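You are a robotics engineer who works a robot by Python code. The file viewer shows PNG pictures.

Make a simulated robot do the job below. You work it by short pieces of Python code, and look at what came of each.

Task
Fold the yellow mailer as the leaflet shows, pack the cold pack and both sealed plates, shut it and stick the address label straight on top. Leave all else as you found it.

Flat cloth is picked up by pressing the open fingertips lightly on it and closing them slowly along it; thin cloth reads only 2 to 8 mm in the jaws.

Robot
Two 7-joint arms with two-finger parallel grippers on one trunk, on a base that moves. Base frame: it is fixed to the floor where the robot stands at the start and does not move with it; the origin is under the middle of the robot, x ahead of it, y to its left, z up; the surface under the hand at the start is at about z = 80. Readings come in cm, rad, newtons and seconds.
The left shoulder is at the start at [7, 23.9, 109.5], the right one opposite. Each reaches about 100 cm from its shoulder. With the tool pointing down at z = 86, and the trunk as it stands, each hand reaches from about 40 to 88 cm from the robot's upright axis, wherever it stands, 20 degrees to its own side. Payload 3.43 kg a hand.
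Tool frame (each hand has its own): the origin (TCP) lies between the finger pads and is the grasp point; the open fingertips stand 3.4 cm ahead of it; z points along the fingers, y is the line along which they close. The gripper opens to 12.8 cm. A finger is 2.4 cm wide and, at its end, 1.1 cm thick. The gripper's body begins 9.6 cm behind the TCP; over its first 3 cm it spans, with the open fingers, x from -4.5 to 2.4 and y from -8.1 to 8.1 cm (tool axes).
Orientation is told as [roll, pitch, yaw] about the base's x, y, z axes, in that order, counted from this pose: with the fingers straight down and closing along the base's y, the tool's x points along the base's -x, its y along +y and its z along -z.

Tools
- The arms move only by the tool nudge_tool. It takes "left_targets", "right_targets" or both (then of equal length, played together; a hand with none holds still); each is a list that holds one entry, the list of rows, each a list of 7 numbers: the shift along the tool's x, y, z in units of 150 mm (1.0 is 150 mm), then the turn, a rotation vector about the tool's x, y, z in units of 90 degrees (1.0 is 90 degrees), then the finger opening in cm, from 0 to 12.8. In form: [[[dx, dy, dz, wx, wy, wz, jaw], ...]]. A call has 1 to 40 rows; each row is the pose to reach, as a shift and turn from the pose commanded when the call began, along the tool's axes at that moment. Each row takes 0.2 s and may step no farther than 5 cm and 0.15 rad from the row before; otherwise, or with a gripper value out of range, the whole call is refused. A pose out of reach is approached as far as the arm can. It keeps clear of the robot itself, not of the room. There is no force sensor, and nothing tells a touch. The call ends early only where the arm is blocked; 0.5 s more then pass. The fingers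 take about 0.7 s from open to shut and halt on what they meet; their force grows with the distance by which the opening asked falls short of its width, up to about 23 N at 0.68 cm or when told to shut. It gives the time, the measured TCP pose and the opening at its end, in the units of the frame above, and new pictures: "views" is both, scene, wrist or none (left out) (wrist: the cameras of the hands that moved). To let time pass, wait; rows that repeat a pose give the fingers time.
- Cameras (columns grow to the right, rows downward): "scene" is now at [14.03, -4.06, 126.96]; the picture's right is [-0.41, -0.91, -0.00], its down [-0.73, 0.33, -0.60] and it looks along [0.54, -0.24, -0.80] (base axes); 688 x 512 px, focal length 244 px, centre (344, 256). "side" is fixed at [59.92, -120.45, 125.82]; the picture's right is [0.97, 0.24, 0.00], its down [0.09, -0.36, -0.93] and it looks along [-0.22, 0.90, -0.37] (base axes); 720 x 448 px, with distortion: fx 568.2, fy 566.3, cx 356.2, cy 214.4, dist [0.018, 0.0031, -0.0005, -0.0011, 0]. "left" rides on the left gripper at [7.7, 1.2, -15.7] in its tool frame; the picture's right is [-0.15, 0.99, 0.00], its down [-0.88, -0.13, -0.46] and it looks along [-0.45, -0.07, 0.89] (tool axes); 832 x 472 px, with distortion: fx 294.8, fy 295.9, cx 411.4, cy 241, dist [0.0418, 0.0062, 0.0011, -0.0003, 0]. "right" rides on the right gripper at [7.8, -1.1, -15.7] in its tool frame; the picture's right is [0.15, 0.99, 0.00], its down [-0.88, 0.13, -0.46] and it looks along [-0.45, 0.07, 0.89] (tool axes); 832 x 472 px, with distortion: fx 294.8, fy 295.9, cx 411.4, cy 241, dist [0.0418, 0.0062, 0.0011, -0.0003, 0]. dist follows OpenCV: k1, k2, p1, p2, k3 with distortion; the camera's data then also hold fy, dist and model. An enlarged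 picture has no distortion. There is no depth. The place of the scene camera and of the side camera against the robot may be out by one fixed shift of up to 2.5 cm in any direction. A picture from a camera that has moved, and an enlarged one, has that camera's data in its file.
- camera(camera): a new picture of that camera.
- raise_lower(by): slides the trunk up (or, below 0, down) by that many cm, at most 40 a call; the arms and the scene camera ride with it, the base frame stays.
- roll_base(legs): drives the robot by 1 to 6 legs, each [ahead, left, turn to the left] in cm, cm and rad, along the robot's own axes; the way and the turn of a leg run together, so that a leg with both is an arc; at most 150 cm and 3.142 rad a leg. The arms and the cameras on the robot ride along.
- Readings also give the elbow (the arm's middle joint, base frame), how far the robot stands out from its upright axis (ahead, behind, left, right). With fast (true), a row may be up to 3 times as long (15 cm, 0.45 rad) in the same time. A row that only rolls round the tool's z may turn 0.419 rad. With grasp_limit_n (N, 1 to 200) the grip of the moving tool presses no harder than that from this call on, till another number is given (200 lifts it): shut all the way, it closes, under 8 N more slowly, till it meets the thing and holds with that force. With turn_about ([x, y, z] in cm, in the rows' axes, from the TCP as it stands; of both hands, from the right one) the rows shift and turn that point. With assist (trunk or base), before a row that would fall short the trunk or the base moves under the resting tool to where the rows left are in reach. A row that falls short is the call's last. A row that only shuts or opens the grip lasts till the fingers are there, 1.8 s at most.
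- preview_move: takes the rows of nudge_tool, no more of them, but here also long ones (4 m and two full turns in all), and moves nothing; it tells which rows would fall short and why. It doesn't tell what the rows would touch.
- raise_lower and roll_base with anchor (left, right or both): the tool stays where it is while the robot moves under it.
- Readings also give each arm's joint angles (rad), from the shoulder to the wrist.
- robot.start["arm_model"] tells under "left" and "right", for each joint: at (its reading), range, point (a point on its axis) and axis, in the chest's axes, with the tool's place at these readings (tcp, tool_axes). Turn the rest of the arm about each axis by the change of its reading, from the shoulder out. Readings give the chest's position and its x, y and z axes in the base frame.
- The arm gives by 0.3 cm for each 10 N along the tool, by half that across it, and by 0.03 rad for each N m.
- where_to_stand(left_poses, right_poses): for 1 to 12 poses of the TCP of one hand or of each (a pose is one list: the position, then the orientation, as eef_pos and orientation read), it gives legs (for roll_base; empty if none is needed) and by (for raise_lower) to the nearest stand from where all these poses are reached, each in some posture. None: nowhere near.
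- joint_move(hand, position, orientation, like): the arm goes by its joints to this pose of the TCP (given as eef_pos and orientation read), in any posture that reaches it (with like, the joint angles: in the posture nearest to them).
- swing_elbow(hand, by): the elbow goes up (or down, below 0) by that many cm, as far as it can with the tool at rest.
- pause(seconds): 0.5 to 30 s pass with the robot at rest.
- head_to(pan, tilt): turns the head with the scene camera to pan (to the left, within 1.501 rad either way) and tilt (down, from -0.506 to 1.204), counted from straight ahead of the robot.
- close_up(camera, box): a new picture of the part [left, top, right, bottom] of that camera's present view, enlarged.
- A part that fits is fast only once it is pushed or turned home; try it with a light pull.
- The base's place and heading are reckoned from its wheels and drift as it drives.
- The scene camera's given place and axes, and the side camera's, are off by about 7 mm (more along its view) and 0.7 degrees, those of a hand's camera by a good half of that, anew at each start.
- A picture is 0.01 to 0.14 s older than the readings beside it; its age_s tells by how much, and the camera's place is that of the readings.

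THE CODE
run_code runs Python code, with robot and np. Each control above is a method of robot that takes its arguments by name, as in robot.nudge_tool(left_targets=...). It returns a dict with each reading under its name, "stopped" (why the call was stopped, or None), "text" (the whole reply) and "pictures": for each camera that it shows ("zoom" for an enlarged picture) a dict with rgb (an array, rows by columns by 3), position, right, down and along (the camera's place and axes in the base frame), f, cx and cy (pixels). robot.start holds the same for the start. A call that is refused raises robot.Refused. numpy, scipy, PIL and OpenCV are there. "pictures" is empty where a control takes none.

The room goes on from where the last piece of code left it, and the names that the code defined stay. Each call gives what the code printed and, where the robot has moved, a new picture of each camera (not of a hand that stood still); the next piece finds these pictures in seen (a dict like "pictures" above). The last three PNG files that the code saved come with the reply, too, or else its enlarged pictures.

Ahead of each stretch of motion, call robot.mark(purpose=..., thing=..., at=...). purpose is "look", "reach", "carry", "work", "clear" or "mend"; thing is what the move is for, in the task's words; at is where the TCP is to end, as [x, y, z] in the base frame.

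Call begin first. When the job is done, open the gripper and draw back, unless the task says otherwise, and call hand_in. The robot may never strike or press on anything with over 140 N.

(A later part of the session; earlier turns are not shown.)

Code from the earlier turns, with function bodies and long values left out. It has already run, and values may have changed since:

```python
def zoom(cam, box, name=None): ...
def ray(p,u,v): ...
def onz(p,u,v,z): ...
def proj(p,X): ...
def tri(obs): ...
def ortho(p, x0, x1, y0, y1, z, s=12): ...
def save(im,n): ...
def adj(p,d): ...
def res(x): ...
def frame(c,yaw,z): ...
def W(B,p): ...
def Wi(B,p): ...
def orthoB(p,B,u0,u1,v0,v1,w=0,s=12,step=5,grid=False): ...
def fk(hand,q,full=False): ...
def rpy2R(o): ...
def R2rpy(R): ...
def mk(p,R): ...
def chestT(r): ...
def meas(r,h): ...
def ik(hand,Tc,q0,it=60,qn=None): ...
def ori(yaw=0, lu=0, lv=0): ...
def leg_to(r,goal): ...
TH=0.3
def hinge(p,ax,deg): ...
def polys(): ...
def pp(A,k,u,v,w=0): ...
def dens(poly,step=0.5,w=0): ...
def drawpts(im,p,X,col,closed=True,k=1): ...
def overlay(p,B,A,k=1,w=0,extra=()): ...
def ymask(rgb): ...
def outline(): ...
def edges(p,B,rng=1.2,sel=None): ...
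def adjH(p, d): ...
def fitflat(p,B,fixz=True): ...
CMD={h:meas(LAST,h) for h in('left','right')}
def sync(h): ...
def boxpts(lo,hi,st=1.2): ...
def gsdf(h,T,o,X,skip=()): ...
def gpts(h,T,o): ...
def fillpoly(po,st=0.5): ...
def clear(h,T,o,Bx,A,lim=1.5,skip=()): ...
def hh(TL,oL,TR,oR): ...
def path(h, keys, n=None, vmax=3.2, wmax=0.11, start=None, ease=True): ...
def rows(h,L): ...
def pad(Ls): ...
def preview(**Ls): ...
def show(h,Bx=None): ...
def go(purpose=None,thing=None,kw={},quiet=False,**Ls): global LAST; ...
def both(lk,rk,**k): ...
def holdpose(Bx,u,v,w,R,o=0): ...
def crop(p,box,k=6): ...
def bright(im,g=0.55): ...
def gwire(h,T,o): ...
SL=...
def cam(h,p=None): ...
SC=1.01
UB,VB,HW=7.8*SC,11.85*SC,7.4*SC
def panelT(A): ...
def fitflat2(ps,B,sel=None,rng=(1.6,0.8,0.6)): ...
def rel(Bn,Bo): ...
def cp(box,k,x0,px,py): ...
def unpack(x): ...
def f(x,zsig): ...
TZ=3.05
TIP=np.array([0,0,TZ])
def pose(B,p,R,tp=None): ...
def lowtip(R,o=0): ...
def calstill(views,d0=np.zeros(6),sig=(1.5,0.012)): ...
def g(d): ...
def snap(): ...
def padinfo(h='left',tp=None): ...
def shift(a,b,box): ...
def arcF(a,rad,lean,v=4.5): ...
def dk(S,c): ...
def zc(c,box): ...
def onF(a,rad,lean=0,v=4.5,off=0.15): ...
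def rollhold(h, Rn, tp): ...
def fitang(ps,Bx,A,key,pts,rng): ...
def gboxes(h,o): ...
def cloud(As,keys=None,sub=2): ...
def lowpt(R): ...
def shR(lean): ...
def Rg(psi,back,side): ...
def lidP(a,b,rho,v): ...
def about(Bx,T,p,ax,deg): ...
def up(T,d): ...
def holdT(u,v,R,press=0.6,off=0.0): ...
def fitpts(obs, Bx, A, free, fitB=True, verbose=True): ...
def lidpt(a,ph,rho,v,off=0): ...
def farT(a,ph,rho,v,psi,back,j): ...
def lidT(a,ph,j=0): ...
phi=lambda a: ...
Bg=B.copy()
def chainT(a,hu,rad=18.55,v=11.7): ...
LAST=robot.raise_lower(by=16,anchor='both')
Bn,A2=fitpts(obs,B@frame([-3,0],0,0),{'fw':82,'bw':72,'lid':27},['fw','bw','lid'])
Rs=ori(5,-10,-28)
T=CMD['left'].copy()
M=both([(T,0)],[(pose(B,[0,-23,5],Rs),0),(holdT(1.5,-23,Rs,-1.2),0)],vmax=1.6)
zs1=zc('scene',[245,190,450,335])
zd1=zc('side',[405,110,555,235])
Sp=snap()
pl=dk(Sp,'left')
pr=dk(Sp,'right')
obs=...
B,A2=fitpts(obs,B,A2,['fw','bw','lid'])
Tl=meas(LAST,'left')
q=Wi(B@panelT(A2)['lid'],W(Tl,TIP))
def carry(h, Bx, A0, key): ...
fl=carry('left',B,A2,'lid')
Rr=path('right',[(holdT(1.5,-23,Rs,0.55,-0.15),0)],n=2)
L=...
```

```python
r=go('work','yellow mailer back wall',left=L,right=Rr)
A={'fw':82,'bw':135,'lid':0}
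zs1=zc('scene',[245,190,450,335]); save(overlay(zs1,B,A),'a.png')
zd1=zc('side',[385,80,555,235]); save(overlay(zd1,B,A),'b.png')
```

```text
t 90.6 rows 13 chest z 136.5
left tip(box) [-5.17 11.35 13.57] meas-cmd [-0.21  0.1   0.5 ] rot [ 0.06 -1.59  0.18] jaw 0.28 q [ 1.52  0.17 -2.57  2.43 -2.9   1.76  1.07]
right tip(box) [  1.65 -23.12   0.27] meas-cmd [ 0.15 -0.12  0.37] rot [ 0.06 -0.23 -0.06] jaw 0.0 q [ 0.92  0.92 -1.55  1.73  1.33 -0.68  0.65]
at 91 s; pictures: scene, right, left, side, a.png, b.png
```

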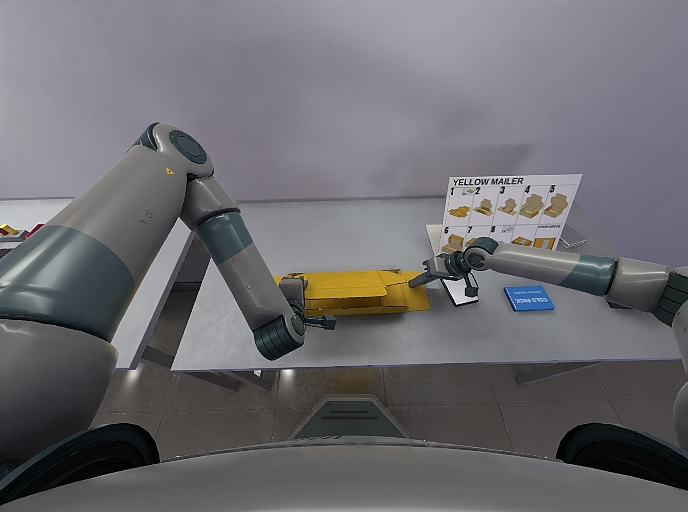

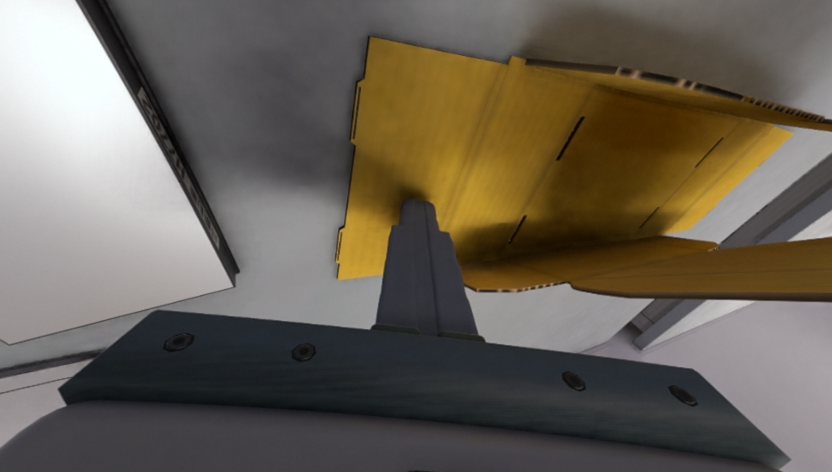

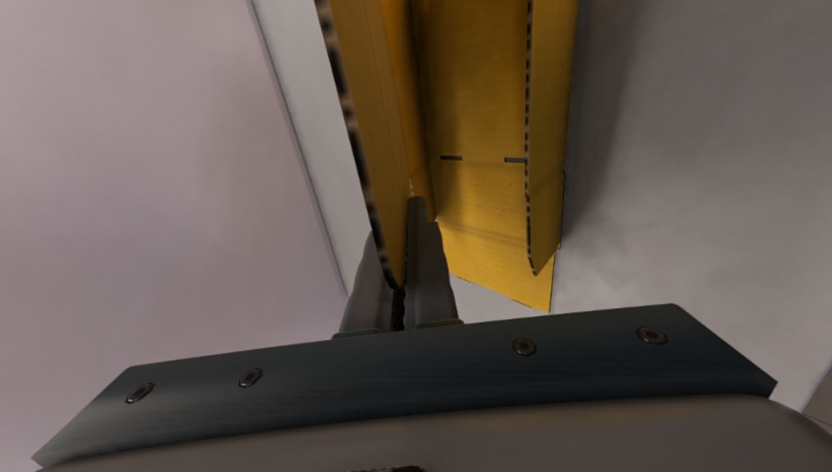

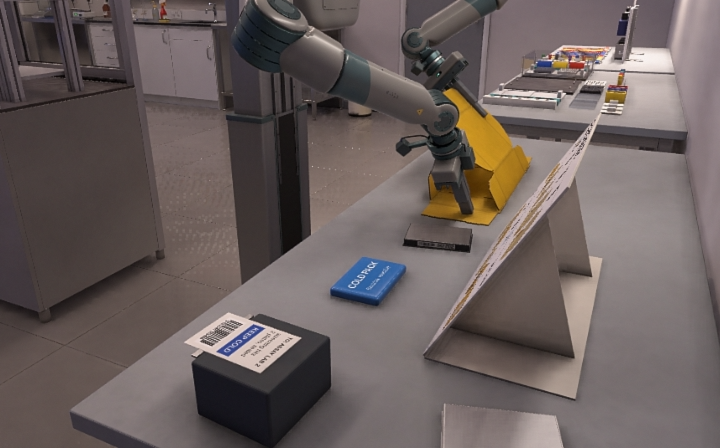

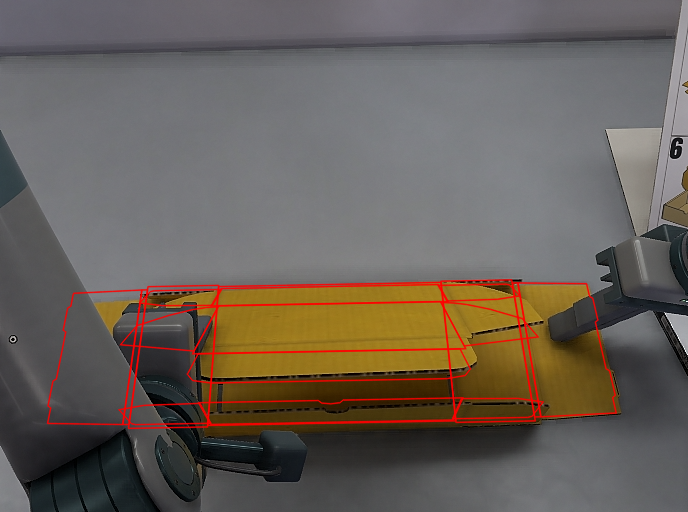

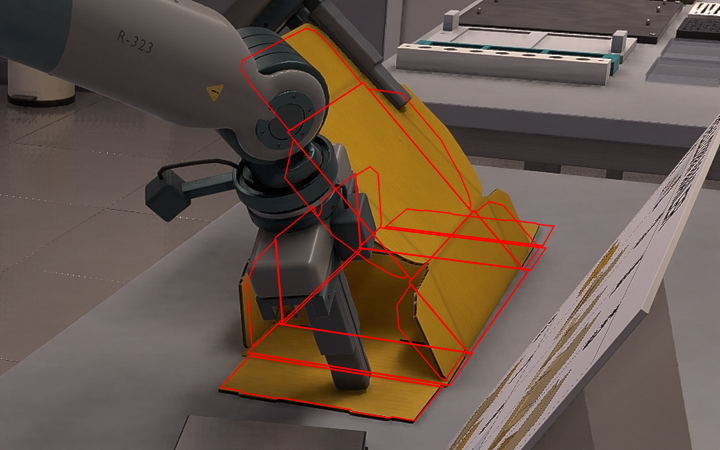

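```python
Sq=snap(); pl=dk(Sq,'left'); pr=dk(Sq,'right')
zd2=zc('side',[440,130,545,230]); save(zd2['rgb'],'a.png')
obs=[(pr,'iR',(-7.3,-27.25),(369,37)),(pr,'iR',(7.3,-27.25),(338,279))]+[(pr,'base',SL[n],uv) for n,uv in[('RFf',(583,117)),('RFb',(558,159)),('RBf',(525,216)),('RBb',(510,242)),('LFf',(722,139))]]
obs+=[(pl,'base',SL[n],uv) for n,uv in[('LBb',(440,158)),('LBf',(462,158.5)),('LFb',(504,160))]]+[(pl,'iL',(-7.3,27.25),(549,312))]
obs+=[(zs1,'dR',(27.65,-17.3,-0.3),(542,323)),(zd1,'iR',(7.3,-27.25),(415,418)),(zd1,'iR',(-7.3,-27.25),(218,388)),(zd1,'eBR',(13.45,-19),(412,316)),(zd1,'eBL',(13.45,19,-0.3),(504,190)),(zd1,'eBR',(15,-11.5,-0.3),(429,262))]
Bn,A3=fitpts(obs,B,A,['bw','lid'])
save(overlay(zd2,Bn,A3),'b.png'); save(overlay(pl,Bn,A3,1.3),'c.png')
Tl=meas(LAST,'left'); q=Wi(Bn@panelT(A3)['lid'],W(Tl,TIP)); print('pinch on lid',q, 'tool axes in box',(Bn[:3,:3].T@Tl[:3,:3]).T)
```

```text
shift [-0.79 -0.17  1.77] {'bw': 119.4, 'lid': 20.3} res cm [0.04 0.13 0.18 0.04 0.18 0.07 0.84 0.13 0.15 0.13 0.12 0.04 0.15 0.11 0.13 0.38 0.61]
pinch on lid [26.29 11.66 -0.31] tool axes in box [[-0.03 -1.    0.  ]
 [-0.67  0.02 -0.74]
 [ 0.74 -0.02 -0.67]]
at 91 s; pictures: a.png, b.png, c.png
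```

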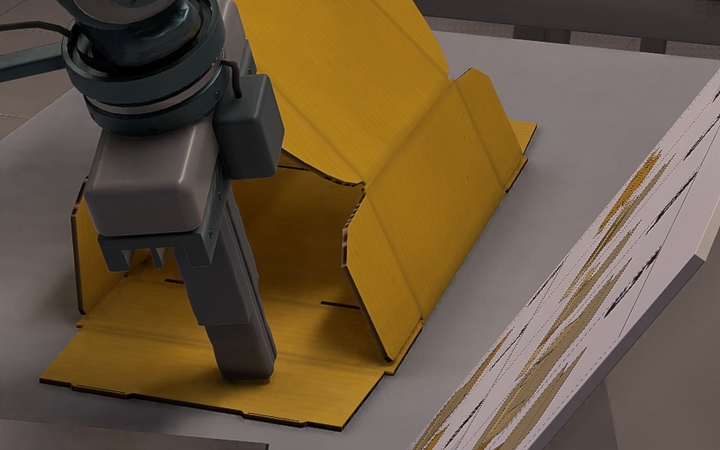

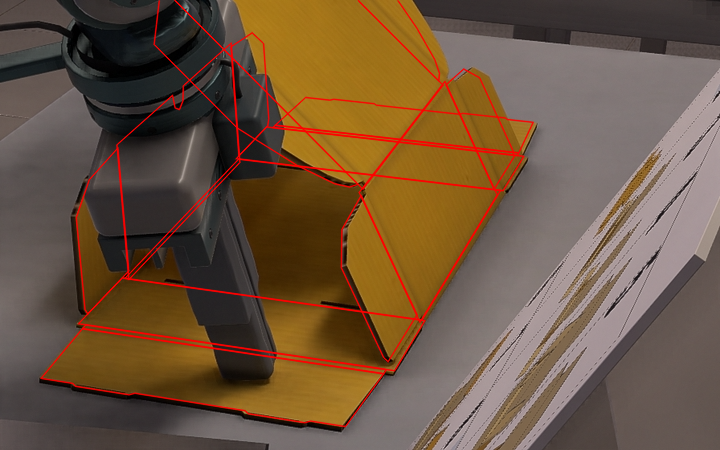

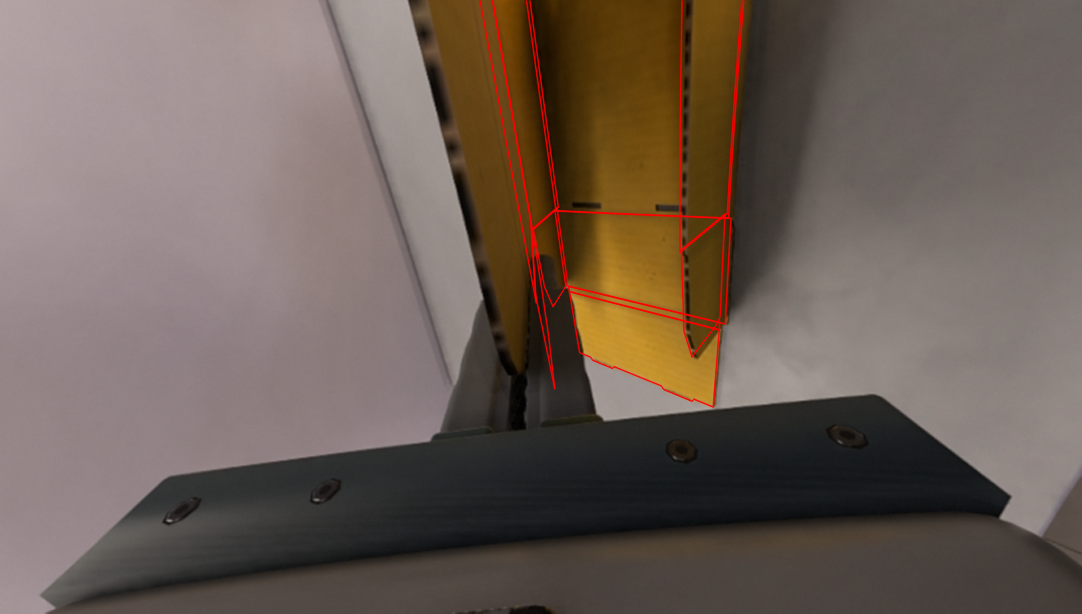

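```python
B=Bn
G=np.linalg.inv(B@panelT(A3)['lid'])@meas(LAST,'left')
fl=lambda A: B@panelT(A)['lid']@G
L=[(fl({'bw':a,'lid':b}),0) for a,b in[(123,14),(127,9),(131,4),(134,1.5),(134,1.5)]]
preview(left=L)
r=go('work','yellow mailer back wall',left=L); show('right')
A={'fw':82,'bw':134,'lid':1.5}
Sq=snap(); pl=dk(Sq,'left'); pr=dk(Sq,'right')
zd2=zc('side',[440,130,545,230]); save(overlay(zd2,B,A),'a.png'); save(overlay(pl,B,A,1.3),'c.png')
```

```text
every row is in reach
t 92.0 rows 5 chest z 137.25
left tip(box) [-4.9  11.62 13.22] meas-cmd [ 0.11 -0.04  0.22] rot [-0.03 -1.68  0.46] jaw 0.25 q [ 1.5   0.18 -2.56  2.43 -2.88  1.74  1.07]
right tip(box) [  1.72 -22.97   0.25] meas-cmd [ 0.14 -0.09  0.35] rot [ 0.22 -0.18 -0.09] jaw 0.0 q [ 0.91  0.92 -1.55  1.72  1.34 -0.67  0.64]
at 92 s; pictures: scene, left, side, a.png, c.png
```

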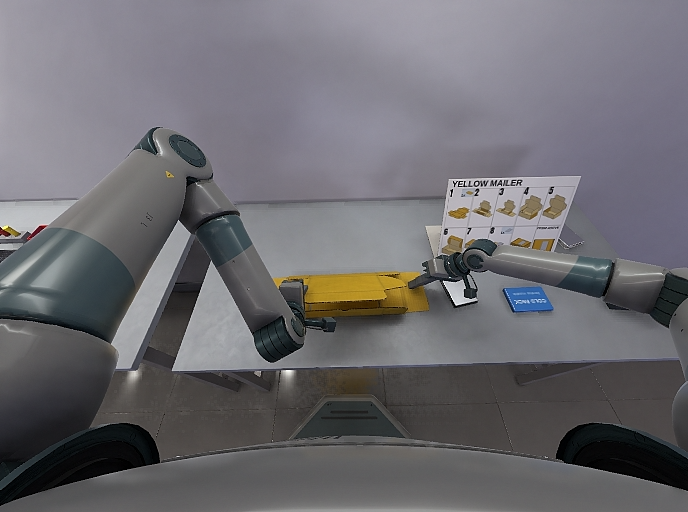

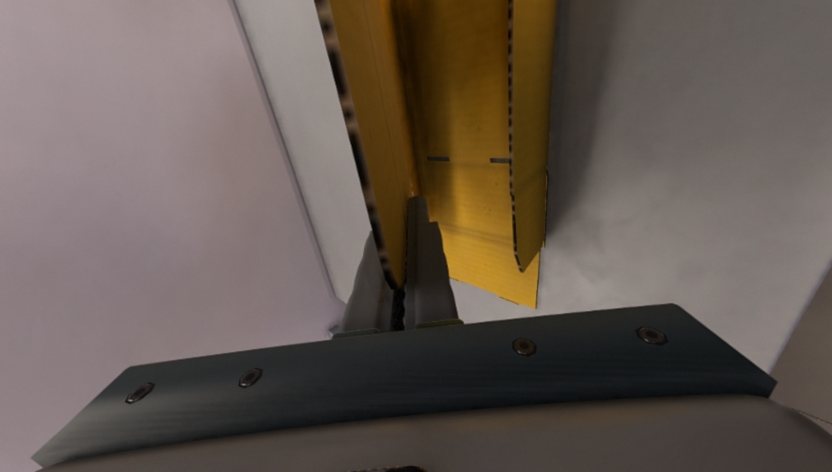

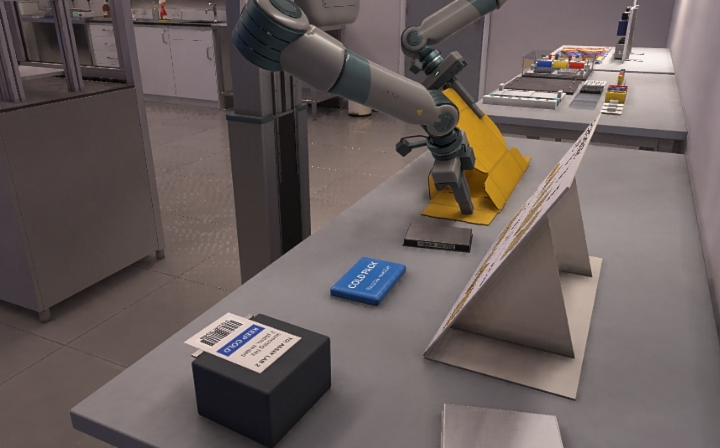

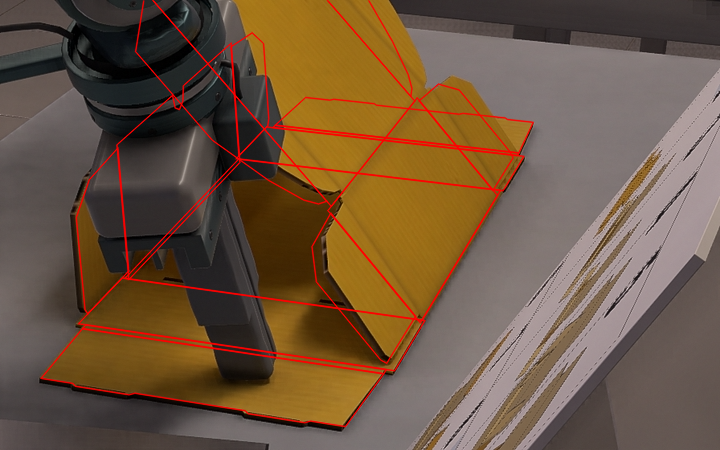

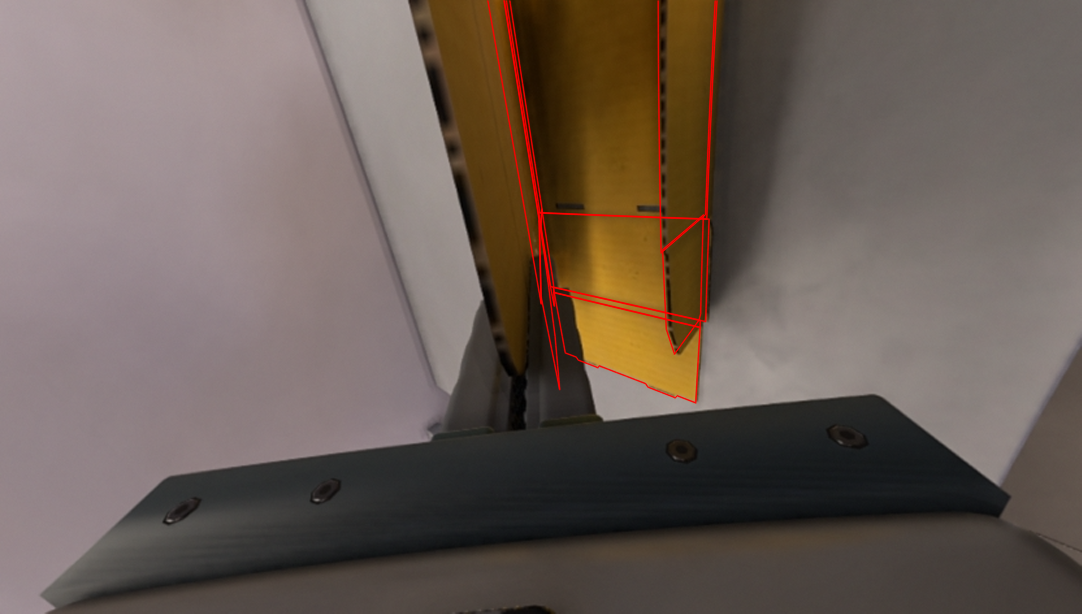

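```python
L=[(up(fl({'bw':a,'lid':b}),0.1),0) for a,b in[(131,2),(125,3),(118,3),(110,4),(102,4),(95,4),(89,4),(86,4)]]
r=go('work','yellow mailer back wall',left=L); show('right')
A={'fw':82,'bw':86,'lid':4}
Sq=snap(); pl=dk(Sq,'left'); pr=dk(Sq,'right')
zd2=zc('side',[405,110,555,235]); save(overlay(zd2,B,A),'a.png'); save(overlay(pl,B,A,1.3),'c.png')
zs1=zc('scene',[245,190,450,335]); save(overlay(zs1,B,A),'b.png')
```

```text
t 94.1 rows 8 chest z 137.06
left tip(box) [ 8.59 11.73 18.41] meas-cmd [0.03 0.07 0.06] rot [-0.13 -0.64  0.27] jaw 0.24 q [ 1.71  0.47 -2.1   1.73 -1.48  1.08 -0.35]
right tip(box) [  1.62 -23.1    0.33] meas-cmd [ 0.04 -0.22  0.43] rot [ 0.22 -0.18 -0.09] jaw 0.0 q [ 0.91  0.92 -1.55  1.72  1.34 -0.68  0.64]
at 94 s; pictures: scene, left, side, a.png, c.png, b.png
```

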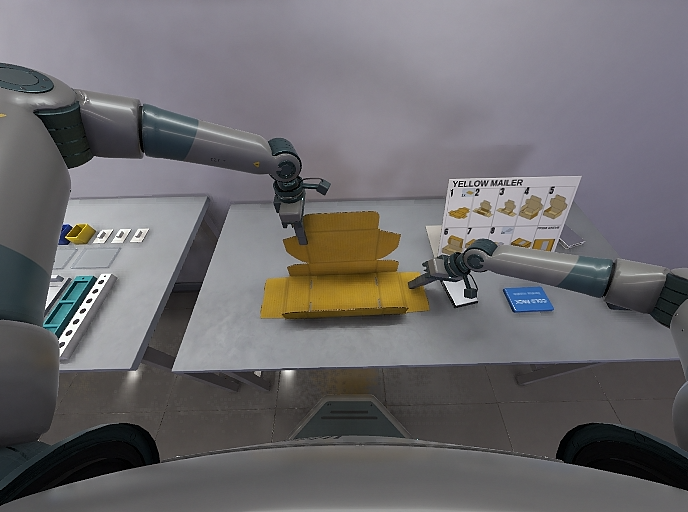

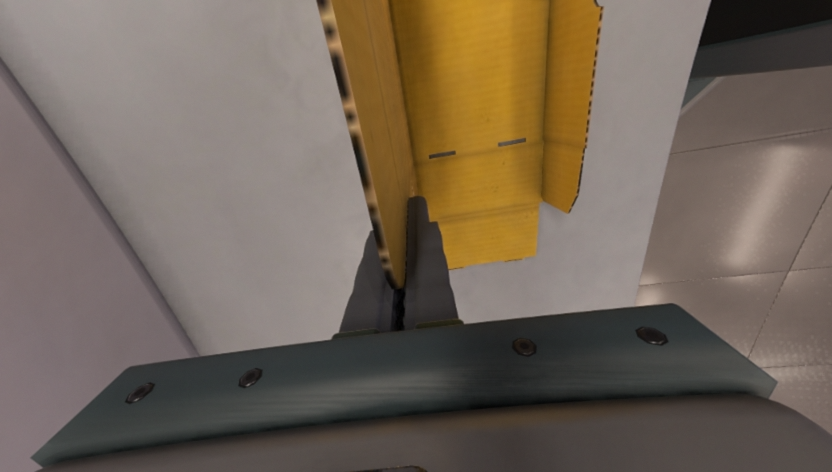

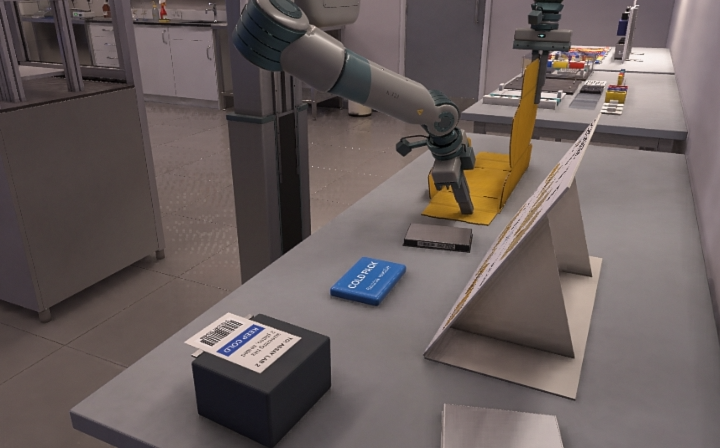

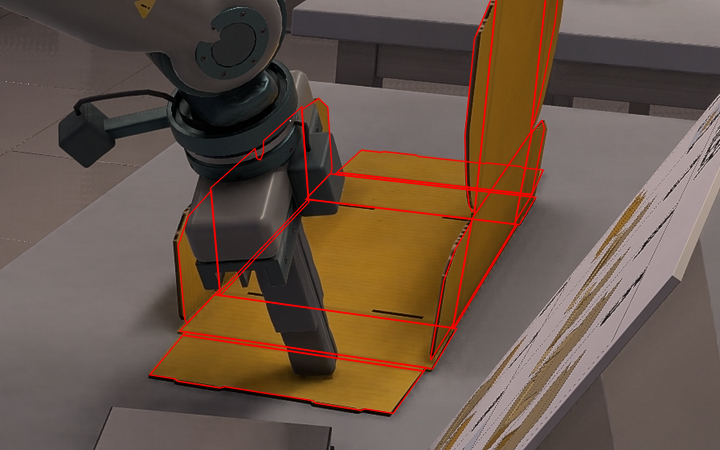

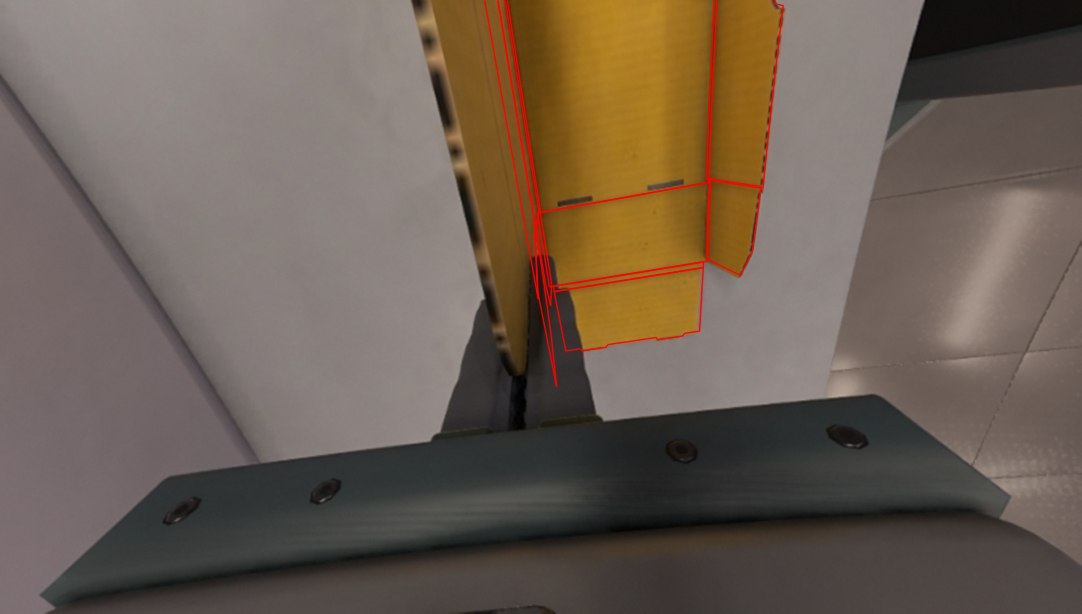

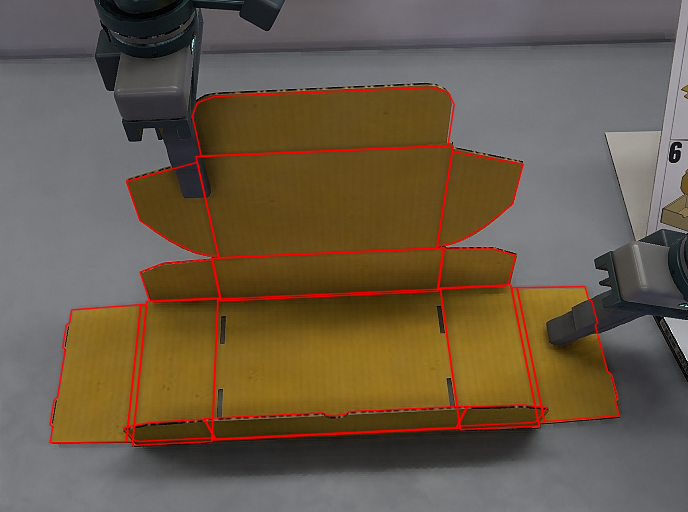

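```python
ZT=B[2,3]-0.3
zs2=zc('scene',[420,165,610,320]); save(zs2['rgb'],'a.png')
zd3=zc('side',[395,100,625,410]); save(zd3['rgb'],'b.png')
ps=dk(Sq,'scene'); pd=dk(Sq,'side')
for n,X in[('bl',onz(ps,434,263,ZT)),('br',onz(pd,424,356,ZT)),('tl',tri([(ps,449,178),(pd,601,114)])),('tr',tri([(ps,580,177),(pd,576,174)])),('base back l',onz(pd,602,258,ZT)),('base back r',onz(pd,577,399,ZT))]:
    print(n,Wi(B,X if not isinstance(X,tuple) else X[0]),X)
```

```text
bl [ 10.93 -33.92  -0.3 ] [ 62.46 -15.74  80.37]
br [  9.23 -75.76  -0.3 ] [ 52.94 -56.51  80.37]
tl [ 25.52 -34.9   26.13] (array([ 76.61, -19.43, 106.8 ]), array([0.12, 0.12]))
tr [ 24.17 -75.6   26.82] (array([ 67.65, -59.16, 107.49]), array([0.9, 0.9]))
base back l [ 29.4  -34.06  -0.3 ] [ 80.57 -19.34  80.37]
base back r [ 28.66 -76.34  -0.3 ] [ 71.92 -60.73  80.37]
at 94 s; pictures: a.png, b.png
```

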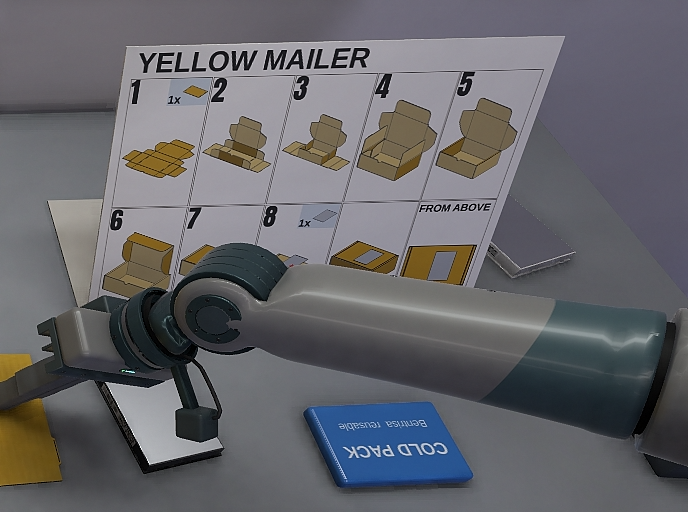

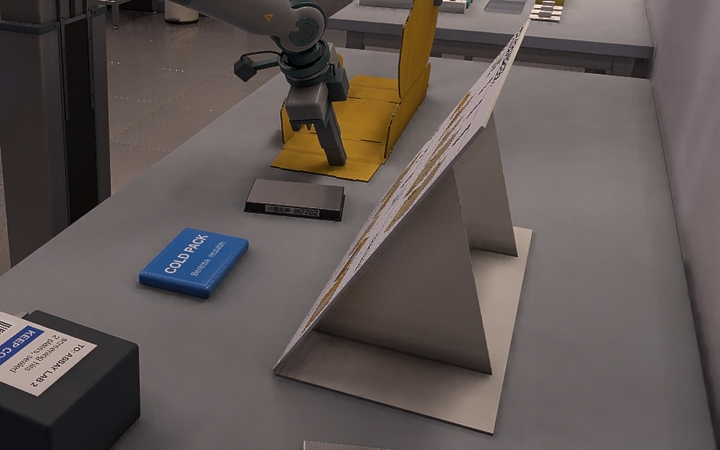

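```python
LEAFW=W(B,[[10.7,-33.6,0],[9.0,-76,0],[24.0,-76,27],[25.4,-33.9,27]])
s_,t_=np.meshgrid(np.linspace(0,1,45),np.linspace(0,1,32)); s_=s_.reshape(-1,1); t_=t_.reshape(-1,1)
LEAF=(LEAFW[0]*(1-s_)+LEAFW[1]*s_)*(1-t_)+(LEAFW[3]*(1-s_)+LEAFW[2]*s_)*t_
def cornerpt(R,n,o=0,r=0.3):
    c=np.array([[sx*(1.2-r),sy*(o/2+1.13-r),TZ-r] for sx in(1,-1) for sy in(1,-1)]); s=(c@R.T)@(-np.array(n)); w_=np.exp((s-s.max())/0.08); return (c*w_[:,None]).sum(0)/w_.sum(), s.max()
def touch(Bx,A,key,u,v,R,gap=0.,face=-1):
    # closed fingertips on a panel's outer (face=-1) or inner (+1) side; tip centre level with (u,v) of the blank
    T=panelT(A)[key]; n=T[:3,2]*face; p=W(T,[u,v,-TH if face<0 else 0]); c,s=cornerpt(R,n)
    d=s+0.3-(R@TIP)@(-n)
    return pose(Bx,p+n*(d+gap),R)
A0={'fw':82,'bw':88,'lid':1.5}
def report(h,L,As,other=None,lim=0.8,ignore=()):
    for i,((T,j),A) in enumerate(zip(L,As)):
        c={k:v for k,v in clear(h,T,j,B,A,lim).items() if k not in ignore}; lf=gsdf(h,T,j,LEAF)[0]
        o=other if other is None else (hh(T,j,*other) if h=='left' else hh(*other,T,j))[0]
        print(i,Wi(B,W(T,TIP)),c,'leaf',lf if lf<4 else '',('hand %.1f'%o) if o is not None and o<4 else '')
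# front wall
Rw=ori(0,-14,-16)
fwk=[(touch(B,{'fw':a},'fw',-UB-5.6,-8.5,Rw,g),0) for a,g in[(80,0.8),(95,0),(110,0),(124,0),(134,0),(140,0),(140,0),(128,0.3),(110,0.5),(92,0.8)]]
app=path('right',[(pose(B,[0.5,-23,3.5],Rs),0),(pose(B,[-9,-22.5,6],ori(2,-12,-22)),0),(pose(B,[-12,-16,5.7],Rw),0),fwk[0]])
report('right',app,[A0]*len(app)); report('right',fwk[1:],[dict(A0,fw=a) for a in(95,110,124,134,140,140,128,110,90)])
def earT(side,front,e,A,R,g=0,r=5.2,hgt=2.9):
    k='e'+('F' if front else 'B')+side; s=1 if side=='L' else -1
    return touch(B,dict(A,**{k:e}),k,(-1 if front else 1)*(UB+hgt),s*(11.5*SC+r),R,g)
A1={'fw':88,'bw':88,'lid':1.5}
es=[-5,15,35,55,75,95,112,125,134]
ef=[(earT('R',True,e,A1,ori(0,np.interp(e,[0,134],[-12,2]),-20)),0) for e in es]
print('front ear'); report('right',ef,[dict(A1,eFR=e) for e in es])
for lv,lu in((-40,8),(-45,0),(-50,0)):
  eb=[(earT('R',False,e,A1,ori(0,np.interp(e,[0,60,134],[lu,-12,-10]),np.interp(e,[0,50,134],[lv,lv,-30]))),0) for e in es]
  print('back ear',lv,lu); report('right',eb,[dict(A1,eFR=85,eBR=e) for e in es])
```

```text
0 [  1.2  -22.93   1.97] {} leaf  
1 [  0.35 -23.01   3.64] {} leaf  
2 [ -1.88 -23.14   4.68] {} leaf  
3 [ -5.35 -23.15   5.52] {} leaf  
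4 [ -8.44 -22.76   5.97] {} leaf  
5 [-10.02 -21.21   5.96] {} leaf  
6 [-11.42 -18.08   5.82] {} leaf  
7 [-12.12 -15.16   5.64] {} leaf  
8 [-12.09 -12.61   5.43] {} leaf  
9 [-11.61 -10.34   5.2 ] {} leaf  
10 [-10.96  -8.5    4.99] {} leaf  
0 [-8.64 -8.5   5.54] {'fw': (-0.03, 'tip')} leaf  
1 [-7.03 -8.5   5.5 ] {'fw': (-0.08, 'tip')} leaf  
2 [-5.57 -8.5   5.05] {'fw': (-0.01, 'tip')} leaf  
3 [-4.61 -8.5   4.48] {'fw': (-0.08, 'tip')} leaf  
4 [-4.09 -8.5   4.05] {'fw': (-0.08, 'tip')} leaf  
5 [-4.09 -8.5   4.05] {'fw': (-0.08, 'tip')} leaf  
6 [-5.41 -8.5   5.03] {'fw': (0.17, 'tip')} leaf  
7 [-7.5  -8.5   5.67] {'fw': (0.35, 'tip')} leaf  
8 [-9.75 -8.5   5.52] {'fw': (0.55, 'tip')} leaf  
front ear
0 [ -9.81 -16.67   2.68] {'eFR': (-0.05, 'tip')} leaf  
1 [ -8.01 -17.01   2.75] {'eFR': (-0.05, 'tip')} leaf  
2 [ -6.25 -16.75   2.81] {'eFR': (-0.09, 'tip')} leaf  
3 [ -4.58 -15.82   2.87] {'eFR': (-0.07, 'tip')} leaf  
4 [ -3.3  -14.24   2.91] {'eFR': (-0.1, 'tip')} leaf  
5 [ -2.7  -12.37   2.93] {'eFR': (-0.11, 'tip')} leaf  
6 [ -2.63 -10.97   2.93] {'eFR': (-0.1, 'tip')} leaf  
7 [-2.86 -9.86  2.93] {'eFR': (-0.04, 'tip')} leaf  
8 [-3.18 -9.11  2.92] {'eFR': (-0.08, 'tip')} leaf  
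back ear -40 8
0 [  9.83 -16.67   2.68] {'eBR': (-0.02, 'tip')} leaf 0.85 
1 [  8.02 -17.01   2.75] {'eBR': (0.0, 'tip')} leaf 2.94 
2 [  6.22 -16.73   2.81] {'eBR': (-0.01, 'tip')} leaf  
3 [  4.54 -15.77   2.87] {'eBR': (-0.12, 'tip')} leaf  
4 [  3.28 -14.15   2.91] {'eBR': (-0.15, 'tip')} leaf  
5 [  2.72 -12.15   2.93] {'eBR': (-0.07, 'tip')} leaf  
6 [  2.71 -10.78   2.93] {'eBR': (-0.09, 'tip')} leaf  
7 [ 2.96 -9.72  2.92] {'eBR': (0.03, 'tip')} leaf  
8 [ 3.28 -8.99  2.91] {'eBR': (-0.08, 'tip')} leaf  
back ear -45 0
0 [  9.83 -16.67   2.68] {'eBR': (-0.26, 'tip')} leaf 1.25 
1 [  8.05 -17.02   2.75] {'eBR': (-0.03, 'tip')} leaf 3.11 
2 [  6.21 -16.73   2.81] {'eBR': (-0.03, 'tip')} leaf  
3 [  4.52 -15.73   2.87] {'eBR': (-0.05, 'tip')} leaf  
4 [  3.27 -14.11   2.91] {'eBR': (-0.14, 'tip')} leaf  
5 [  2.72 -12.12   2.93] {'eBR': (-0.07, 'tip')} leaf  
6 [  2.72 -10.77   2.93] {'eBR': (-0.09, 'tip')} leaf  
7 [ 2.97 -9.71  2.92] {'eBR': (0.03, 'tip')} leaf  
8 [ 3.28 -8.99  2.91] {'eBR': (-0.08, 'tip')} leaf  
back ear -50 0
0 [  9.82 -16.67   2.68] {'eBR': (-0.26, 'tip')} leaf 0.48 
1 [  8.03 -17.01   2.75] {'eBR': (-0.05, 'tip')} leaf 2.33 
2 [  6.18 -16.7    2.81] {'eBR': (-0.05, 'tip')} leaf  
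3 [  4.49 -15.69   2.87] {'eBR': (0.02, 'tip')} leaf  
4 [  3.25 -14.06   2.91] {'eBR': (-0.1, 'tip')} leaf  
5 [  2.72 -12.08   2.93] {'eBR': (-0.06, 'tip')} leaf  
6 [  2.72 -10.75   2.93] {'eBR': (-0.1, 'tip')} leaf  
7 [ 2.97 -9.71  2.92] {'eBR': (0.03, 'tip')} leaf  
8 [ 3.28 -8.99  2.91] {'eBR': (-0.08, 'tip')} leaf
at 94 s; pictures: none, as the robot has not moved
```

```python
Bo=B.copy(); Acur={'fw':82,'bw':86,'lid':4}
fl=carry('left',Bo,Acur,'lid')
Bn=Bo@frame([0,7],0,0)
Ll=[(CMD['left'],0)]*2+path('left',[(fl({'bw':87,'lid':3},Bn),0)],n=7)
Ll+=[(up(fl({'bw':88.5,'lid':1.5},Bn),-0.2),0),(up(fl({'bw':88.5,'lid':1.5},Bn),-0.42),0)]
Rr=path('right',[(pose(Bo,[0.5,-23,3.5],Rs),0),(pose(Bo,[-9,-20.5,6],ori(2,-12,-22)),0),(pose(Bn,[-12.6,-16,5.7],Rw),0),(touch(Bn,{'fw':80},'fw',-UB-5.6,-8.5,Rw,1.3),0)])
M=pad(dict(left=Ll,right=Rr)); print(len(Rr),len(Ll))
for i,(T,j) in enumerate(M['right']):
    fr=np.clip((i-1)/7,0,1); print(i,clear('right',T,0,Bo@frame([0,7*fr],0,0),Acur,1.0),end=';')
r=go('carry','yellow mailer',**M); B=Bn
A={'fw':82,'bw':88.5,'lid':1.5}
Sq=snap(); pl=dk(Sq,'left'); pr=dk(Sq,'right')
zd2=zc('side',[405,100,555,225]); save(overlay(zd2,B,A),'a.png'); save(overlay(pl,B,A,1.3),'c.png')
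zs1=zc('scene',[220,190,425,335]); save(overlay(zs1,B,A),'b.png')
```

```text
13 11
0 {};1 {};2 {};3 {};4 {};5 {};6 {};7 {};8 {};9 {};10 {};11 {};12 {};t 98.2 rows 13 chest z 137.19
left tip(box) [ 8.44 18.83 18.17] meas-cmd [0.21 0.17 0.23] rot [ 0.04 -0.76  0.21] jaw 0.24 q [ 1.73  0.61 -2.14  1.77 -1.5   1.07 -0.44]
right tip(box) [-11.38  -1.59   4.78] meas-cmd [ 0.07 -0.09 -0.13] rot [ 0.26  0.   -0.06] jaw 0.0 q [ 0.78  0.51 -1.55  2.2   0.54 -1.4   1.61]
at 98 s; pictures: scene, right, left, side, a.png, c.png, b.png
```

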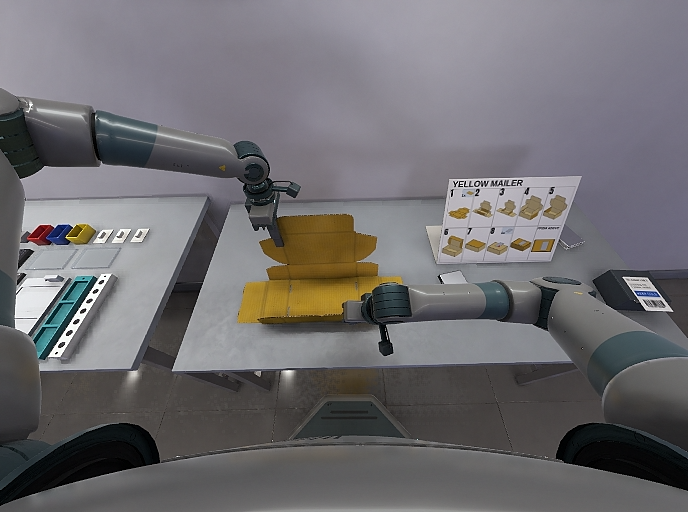

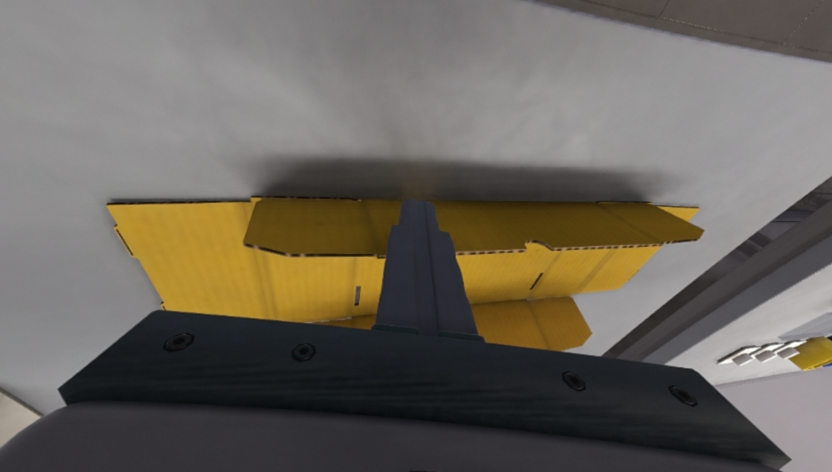

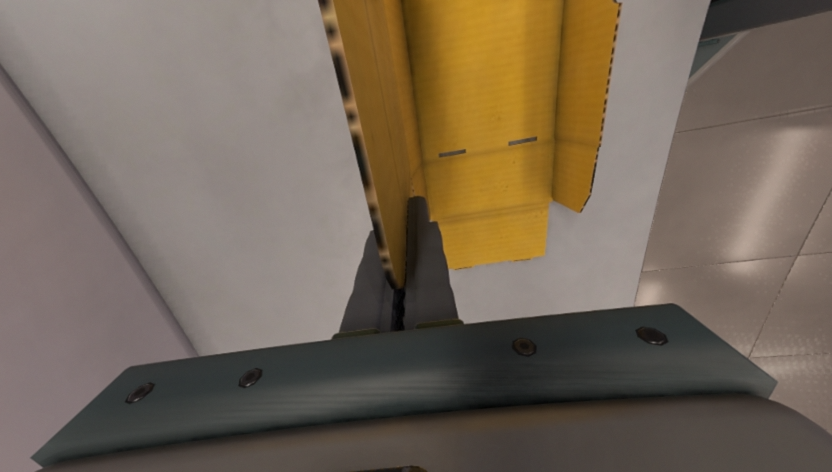

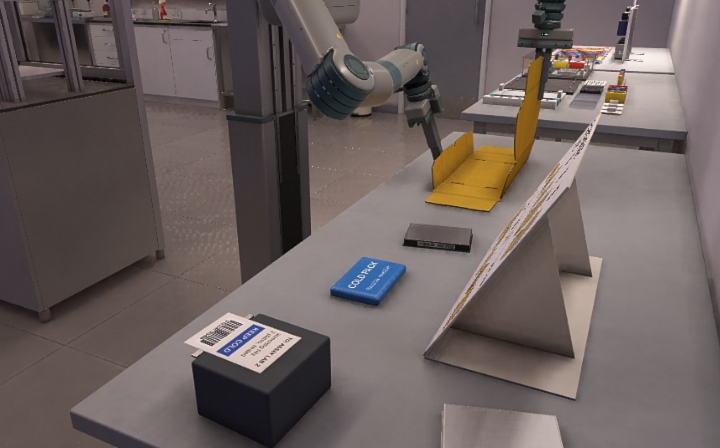

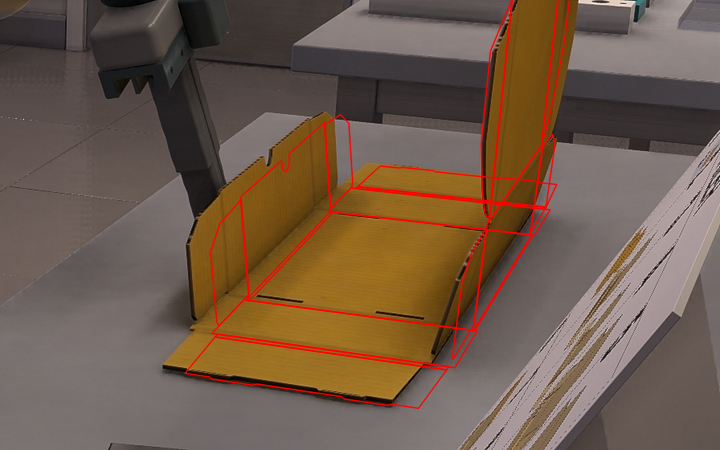

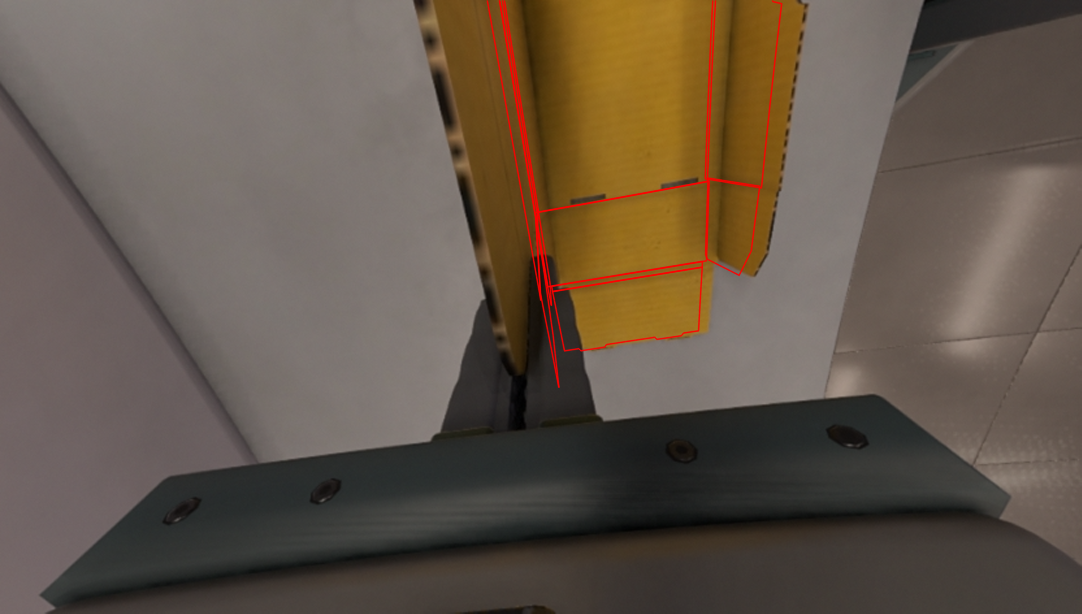

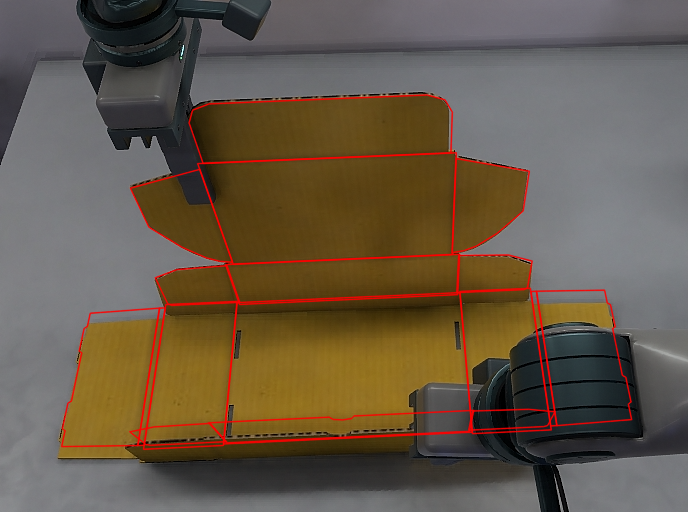

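```python
obs=[(pl,'base',SL[n],uv) for n,uv in[('LBb',(439,155)),('LBf',(466,151.5)),('LFb',(509,143)),('LFf',(537,139))]]+[(pl,'iL',(-7.3,27.25),(545,256))]
obs+=[(pr,'iR',(-7.3,-27.25),(107,205)),(pr,'iL',(-7.3,27.25),(698,208)),(pr,'eFR',(-13.45,-19,-0.3),(244,243)),(pr,'eFL',(-13.45,19,-0.3),(703,231)),(pr,'eBL',(13.45,19),(591,335))]
obs+=[(zs1,'iL',(7.3,27.25),(84,323)),(zs1,'iL',(-7.3,27.25),(59,458)),(zs1,'iR',(7.3,-27.25),(609,303)),(zs1,'base',SL['RBb'],(457,321)),(zs1,'dR',(27.65,-17.3),(528,172)),(zs1,'eBL',(13.45,19),(156,281)),(zs1,'eBR',(13.45,-19),(531,264)),
(zd2,'iR',(-7.3,-27.25),(163,367)),(zd2,'iR',(7.3,-27.25),(391,400)),(zd2,'eFR',(-13.45,-19),(191,246)),(zd2,'eBR',(13.45,-19),(455,280)),(zd2,'dR',(27.65,-17.3),(488,54))]
B,A=fitpts(obs,B,A,['fw','bw','lid'])
print(clear('right',meas(LAST,'right'),0,B,A,2))
```

```text
shift [-1.36  0.26 -0.48] {'fw': 83.4, 'bw': 77.6, 'lid': 12.4} res cm [0.06 0.09 0.05 0.08 0.2  0.28 0.06 0.16 0.19 0.32 0.24 0.39 0.45 0.22 0.14 0.39 0.11 0.06 0.2  0.09 0.13 0.09]
{'fw': (0.15, 'tip'), 'eFR': (0.89, 'tip')}
at 98 s; pictures: none, as the robot has not moved
```

```python
sync('right')
fwk=[(touch(B,{'fw':a},'fw',-UB-5.6,-8.0,Rw,g),0) for a,g in[(88,0),(100,0),(113,0),(125,0),(134,0),(139,0),(139.5,0),(139.5,0)]]
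r=go('work','yellow mailer front wall',right=fwk)
zd2=zc('side',[405,100,555,225]); save(overlay(zd2,B,dict(A,fw=138)),'a.png')
save(overlay(dk(snap(),'left'),B,dict(A,fw=138),1.3),'c.png')
```

```text
t 99.9 rows 8 chest z 137.23
right tip(box) [-4.15 -8.12  4.14] meas-cmd [-0.02 -0.12  0.06] rot [-0.4   0.08 -0.14] jaw 0.0 q [ 0.84  0.47 -1.51  2.04  0.64 -1.33  1.53]
at 100 s; pictures: scene, right, side, a.png, c.png
```

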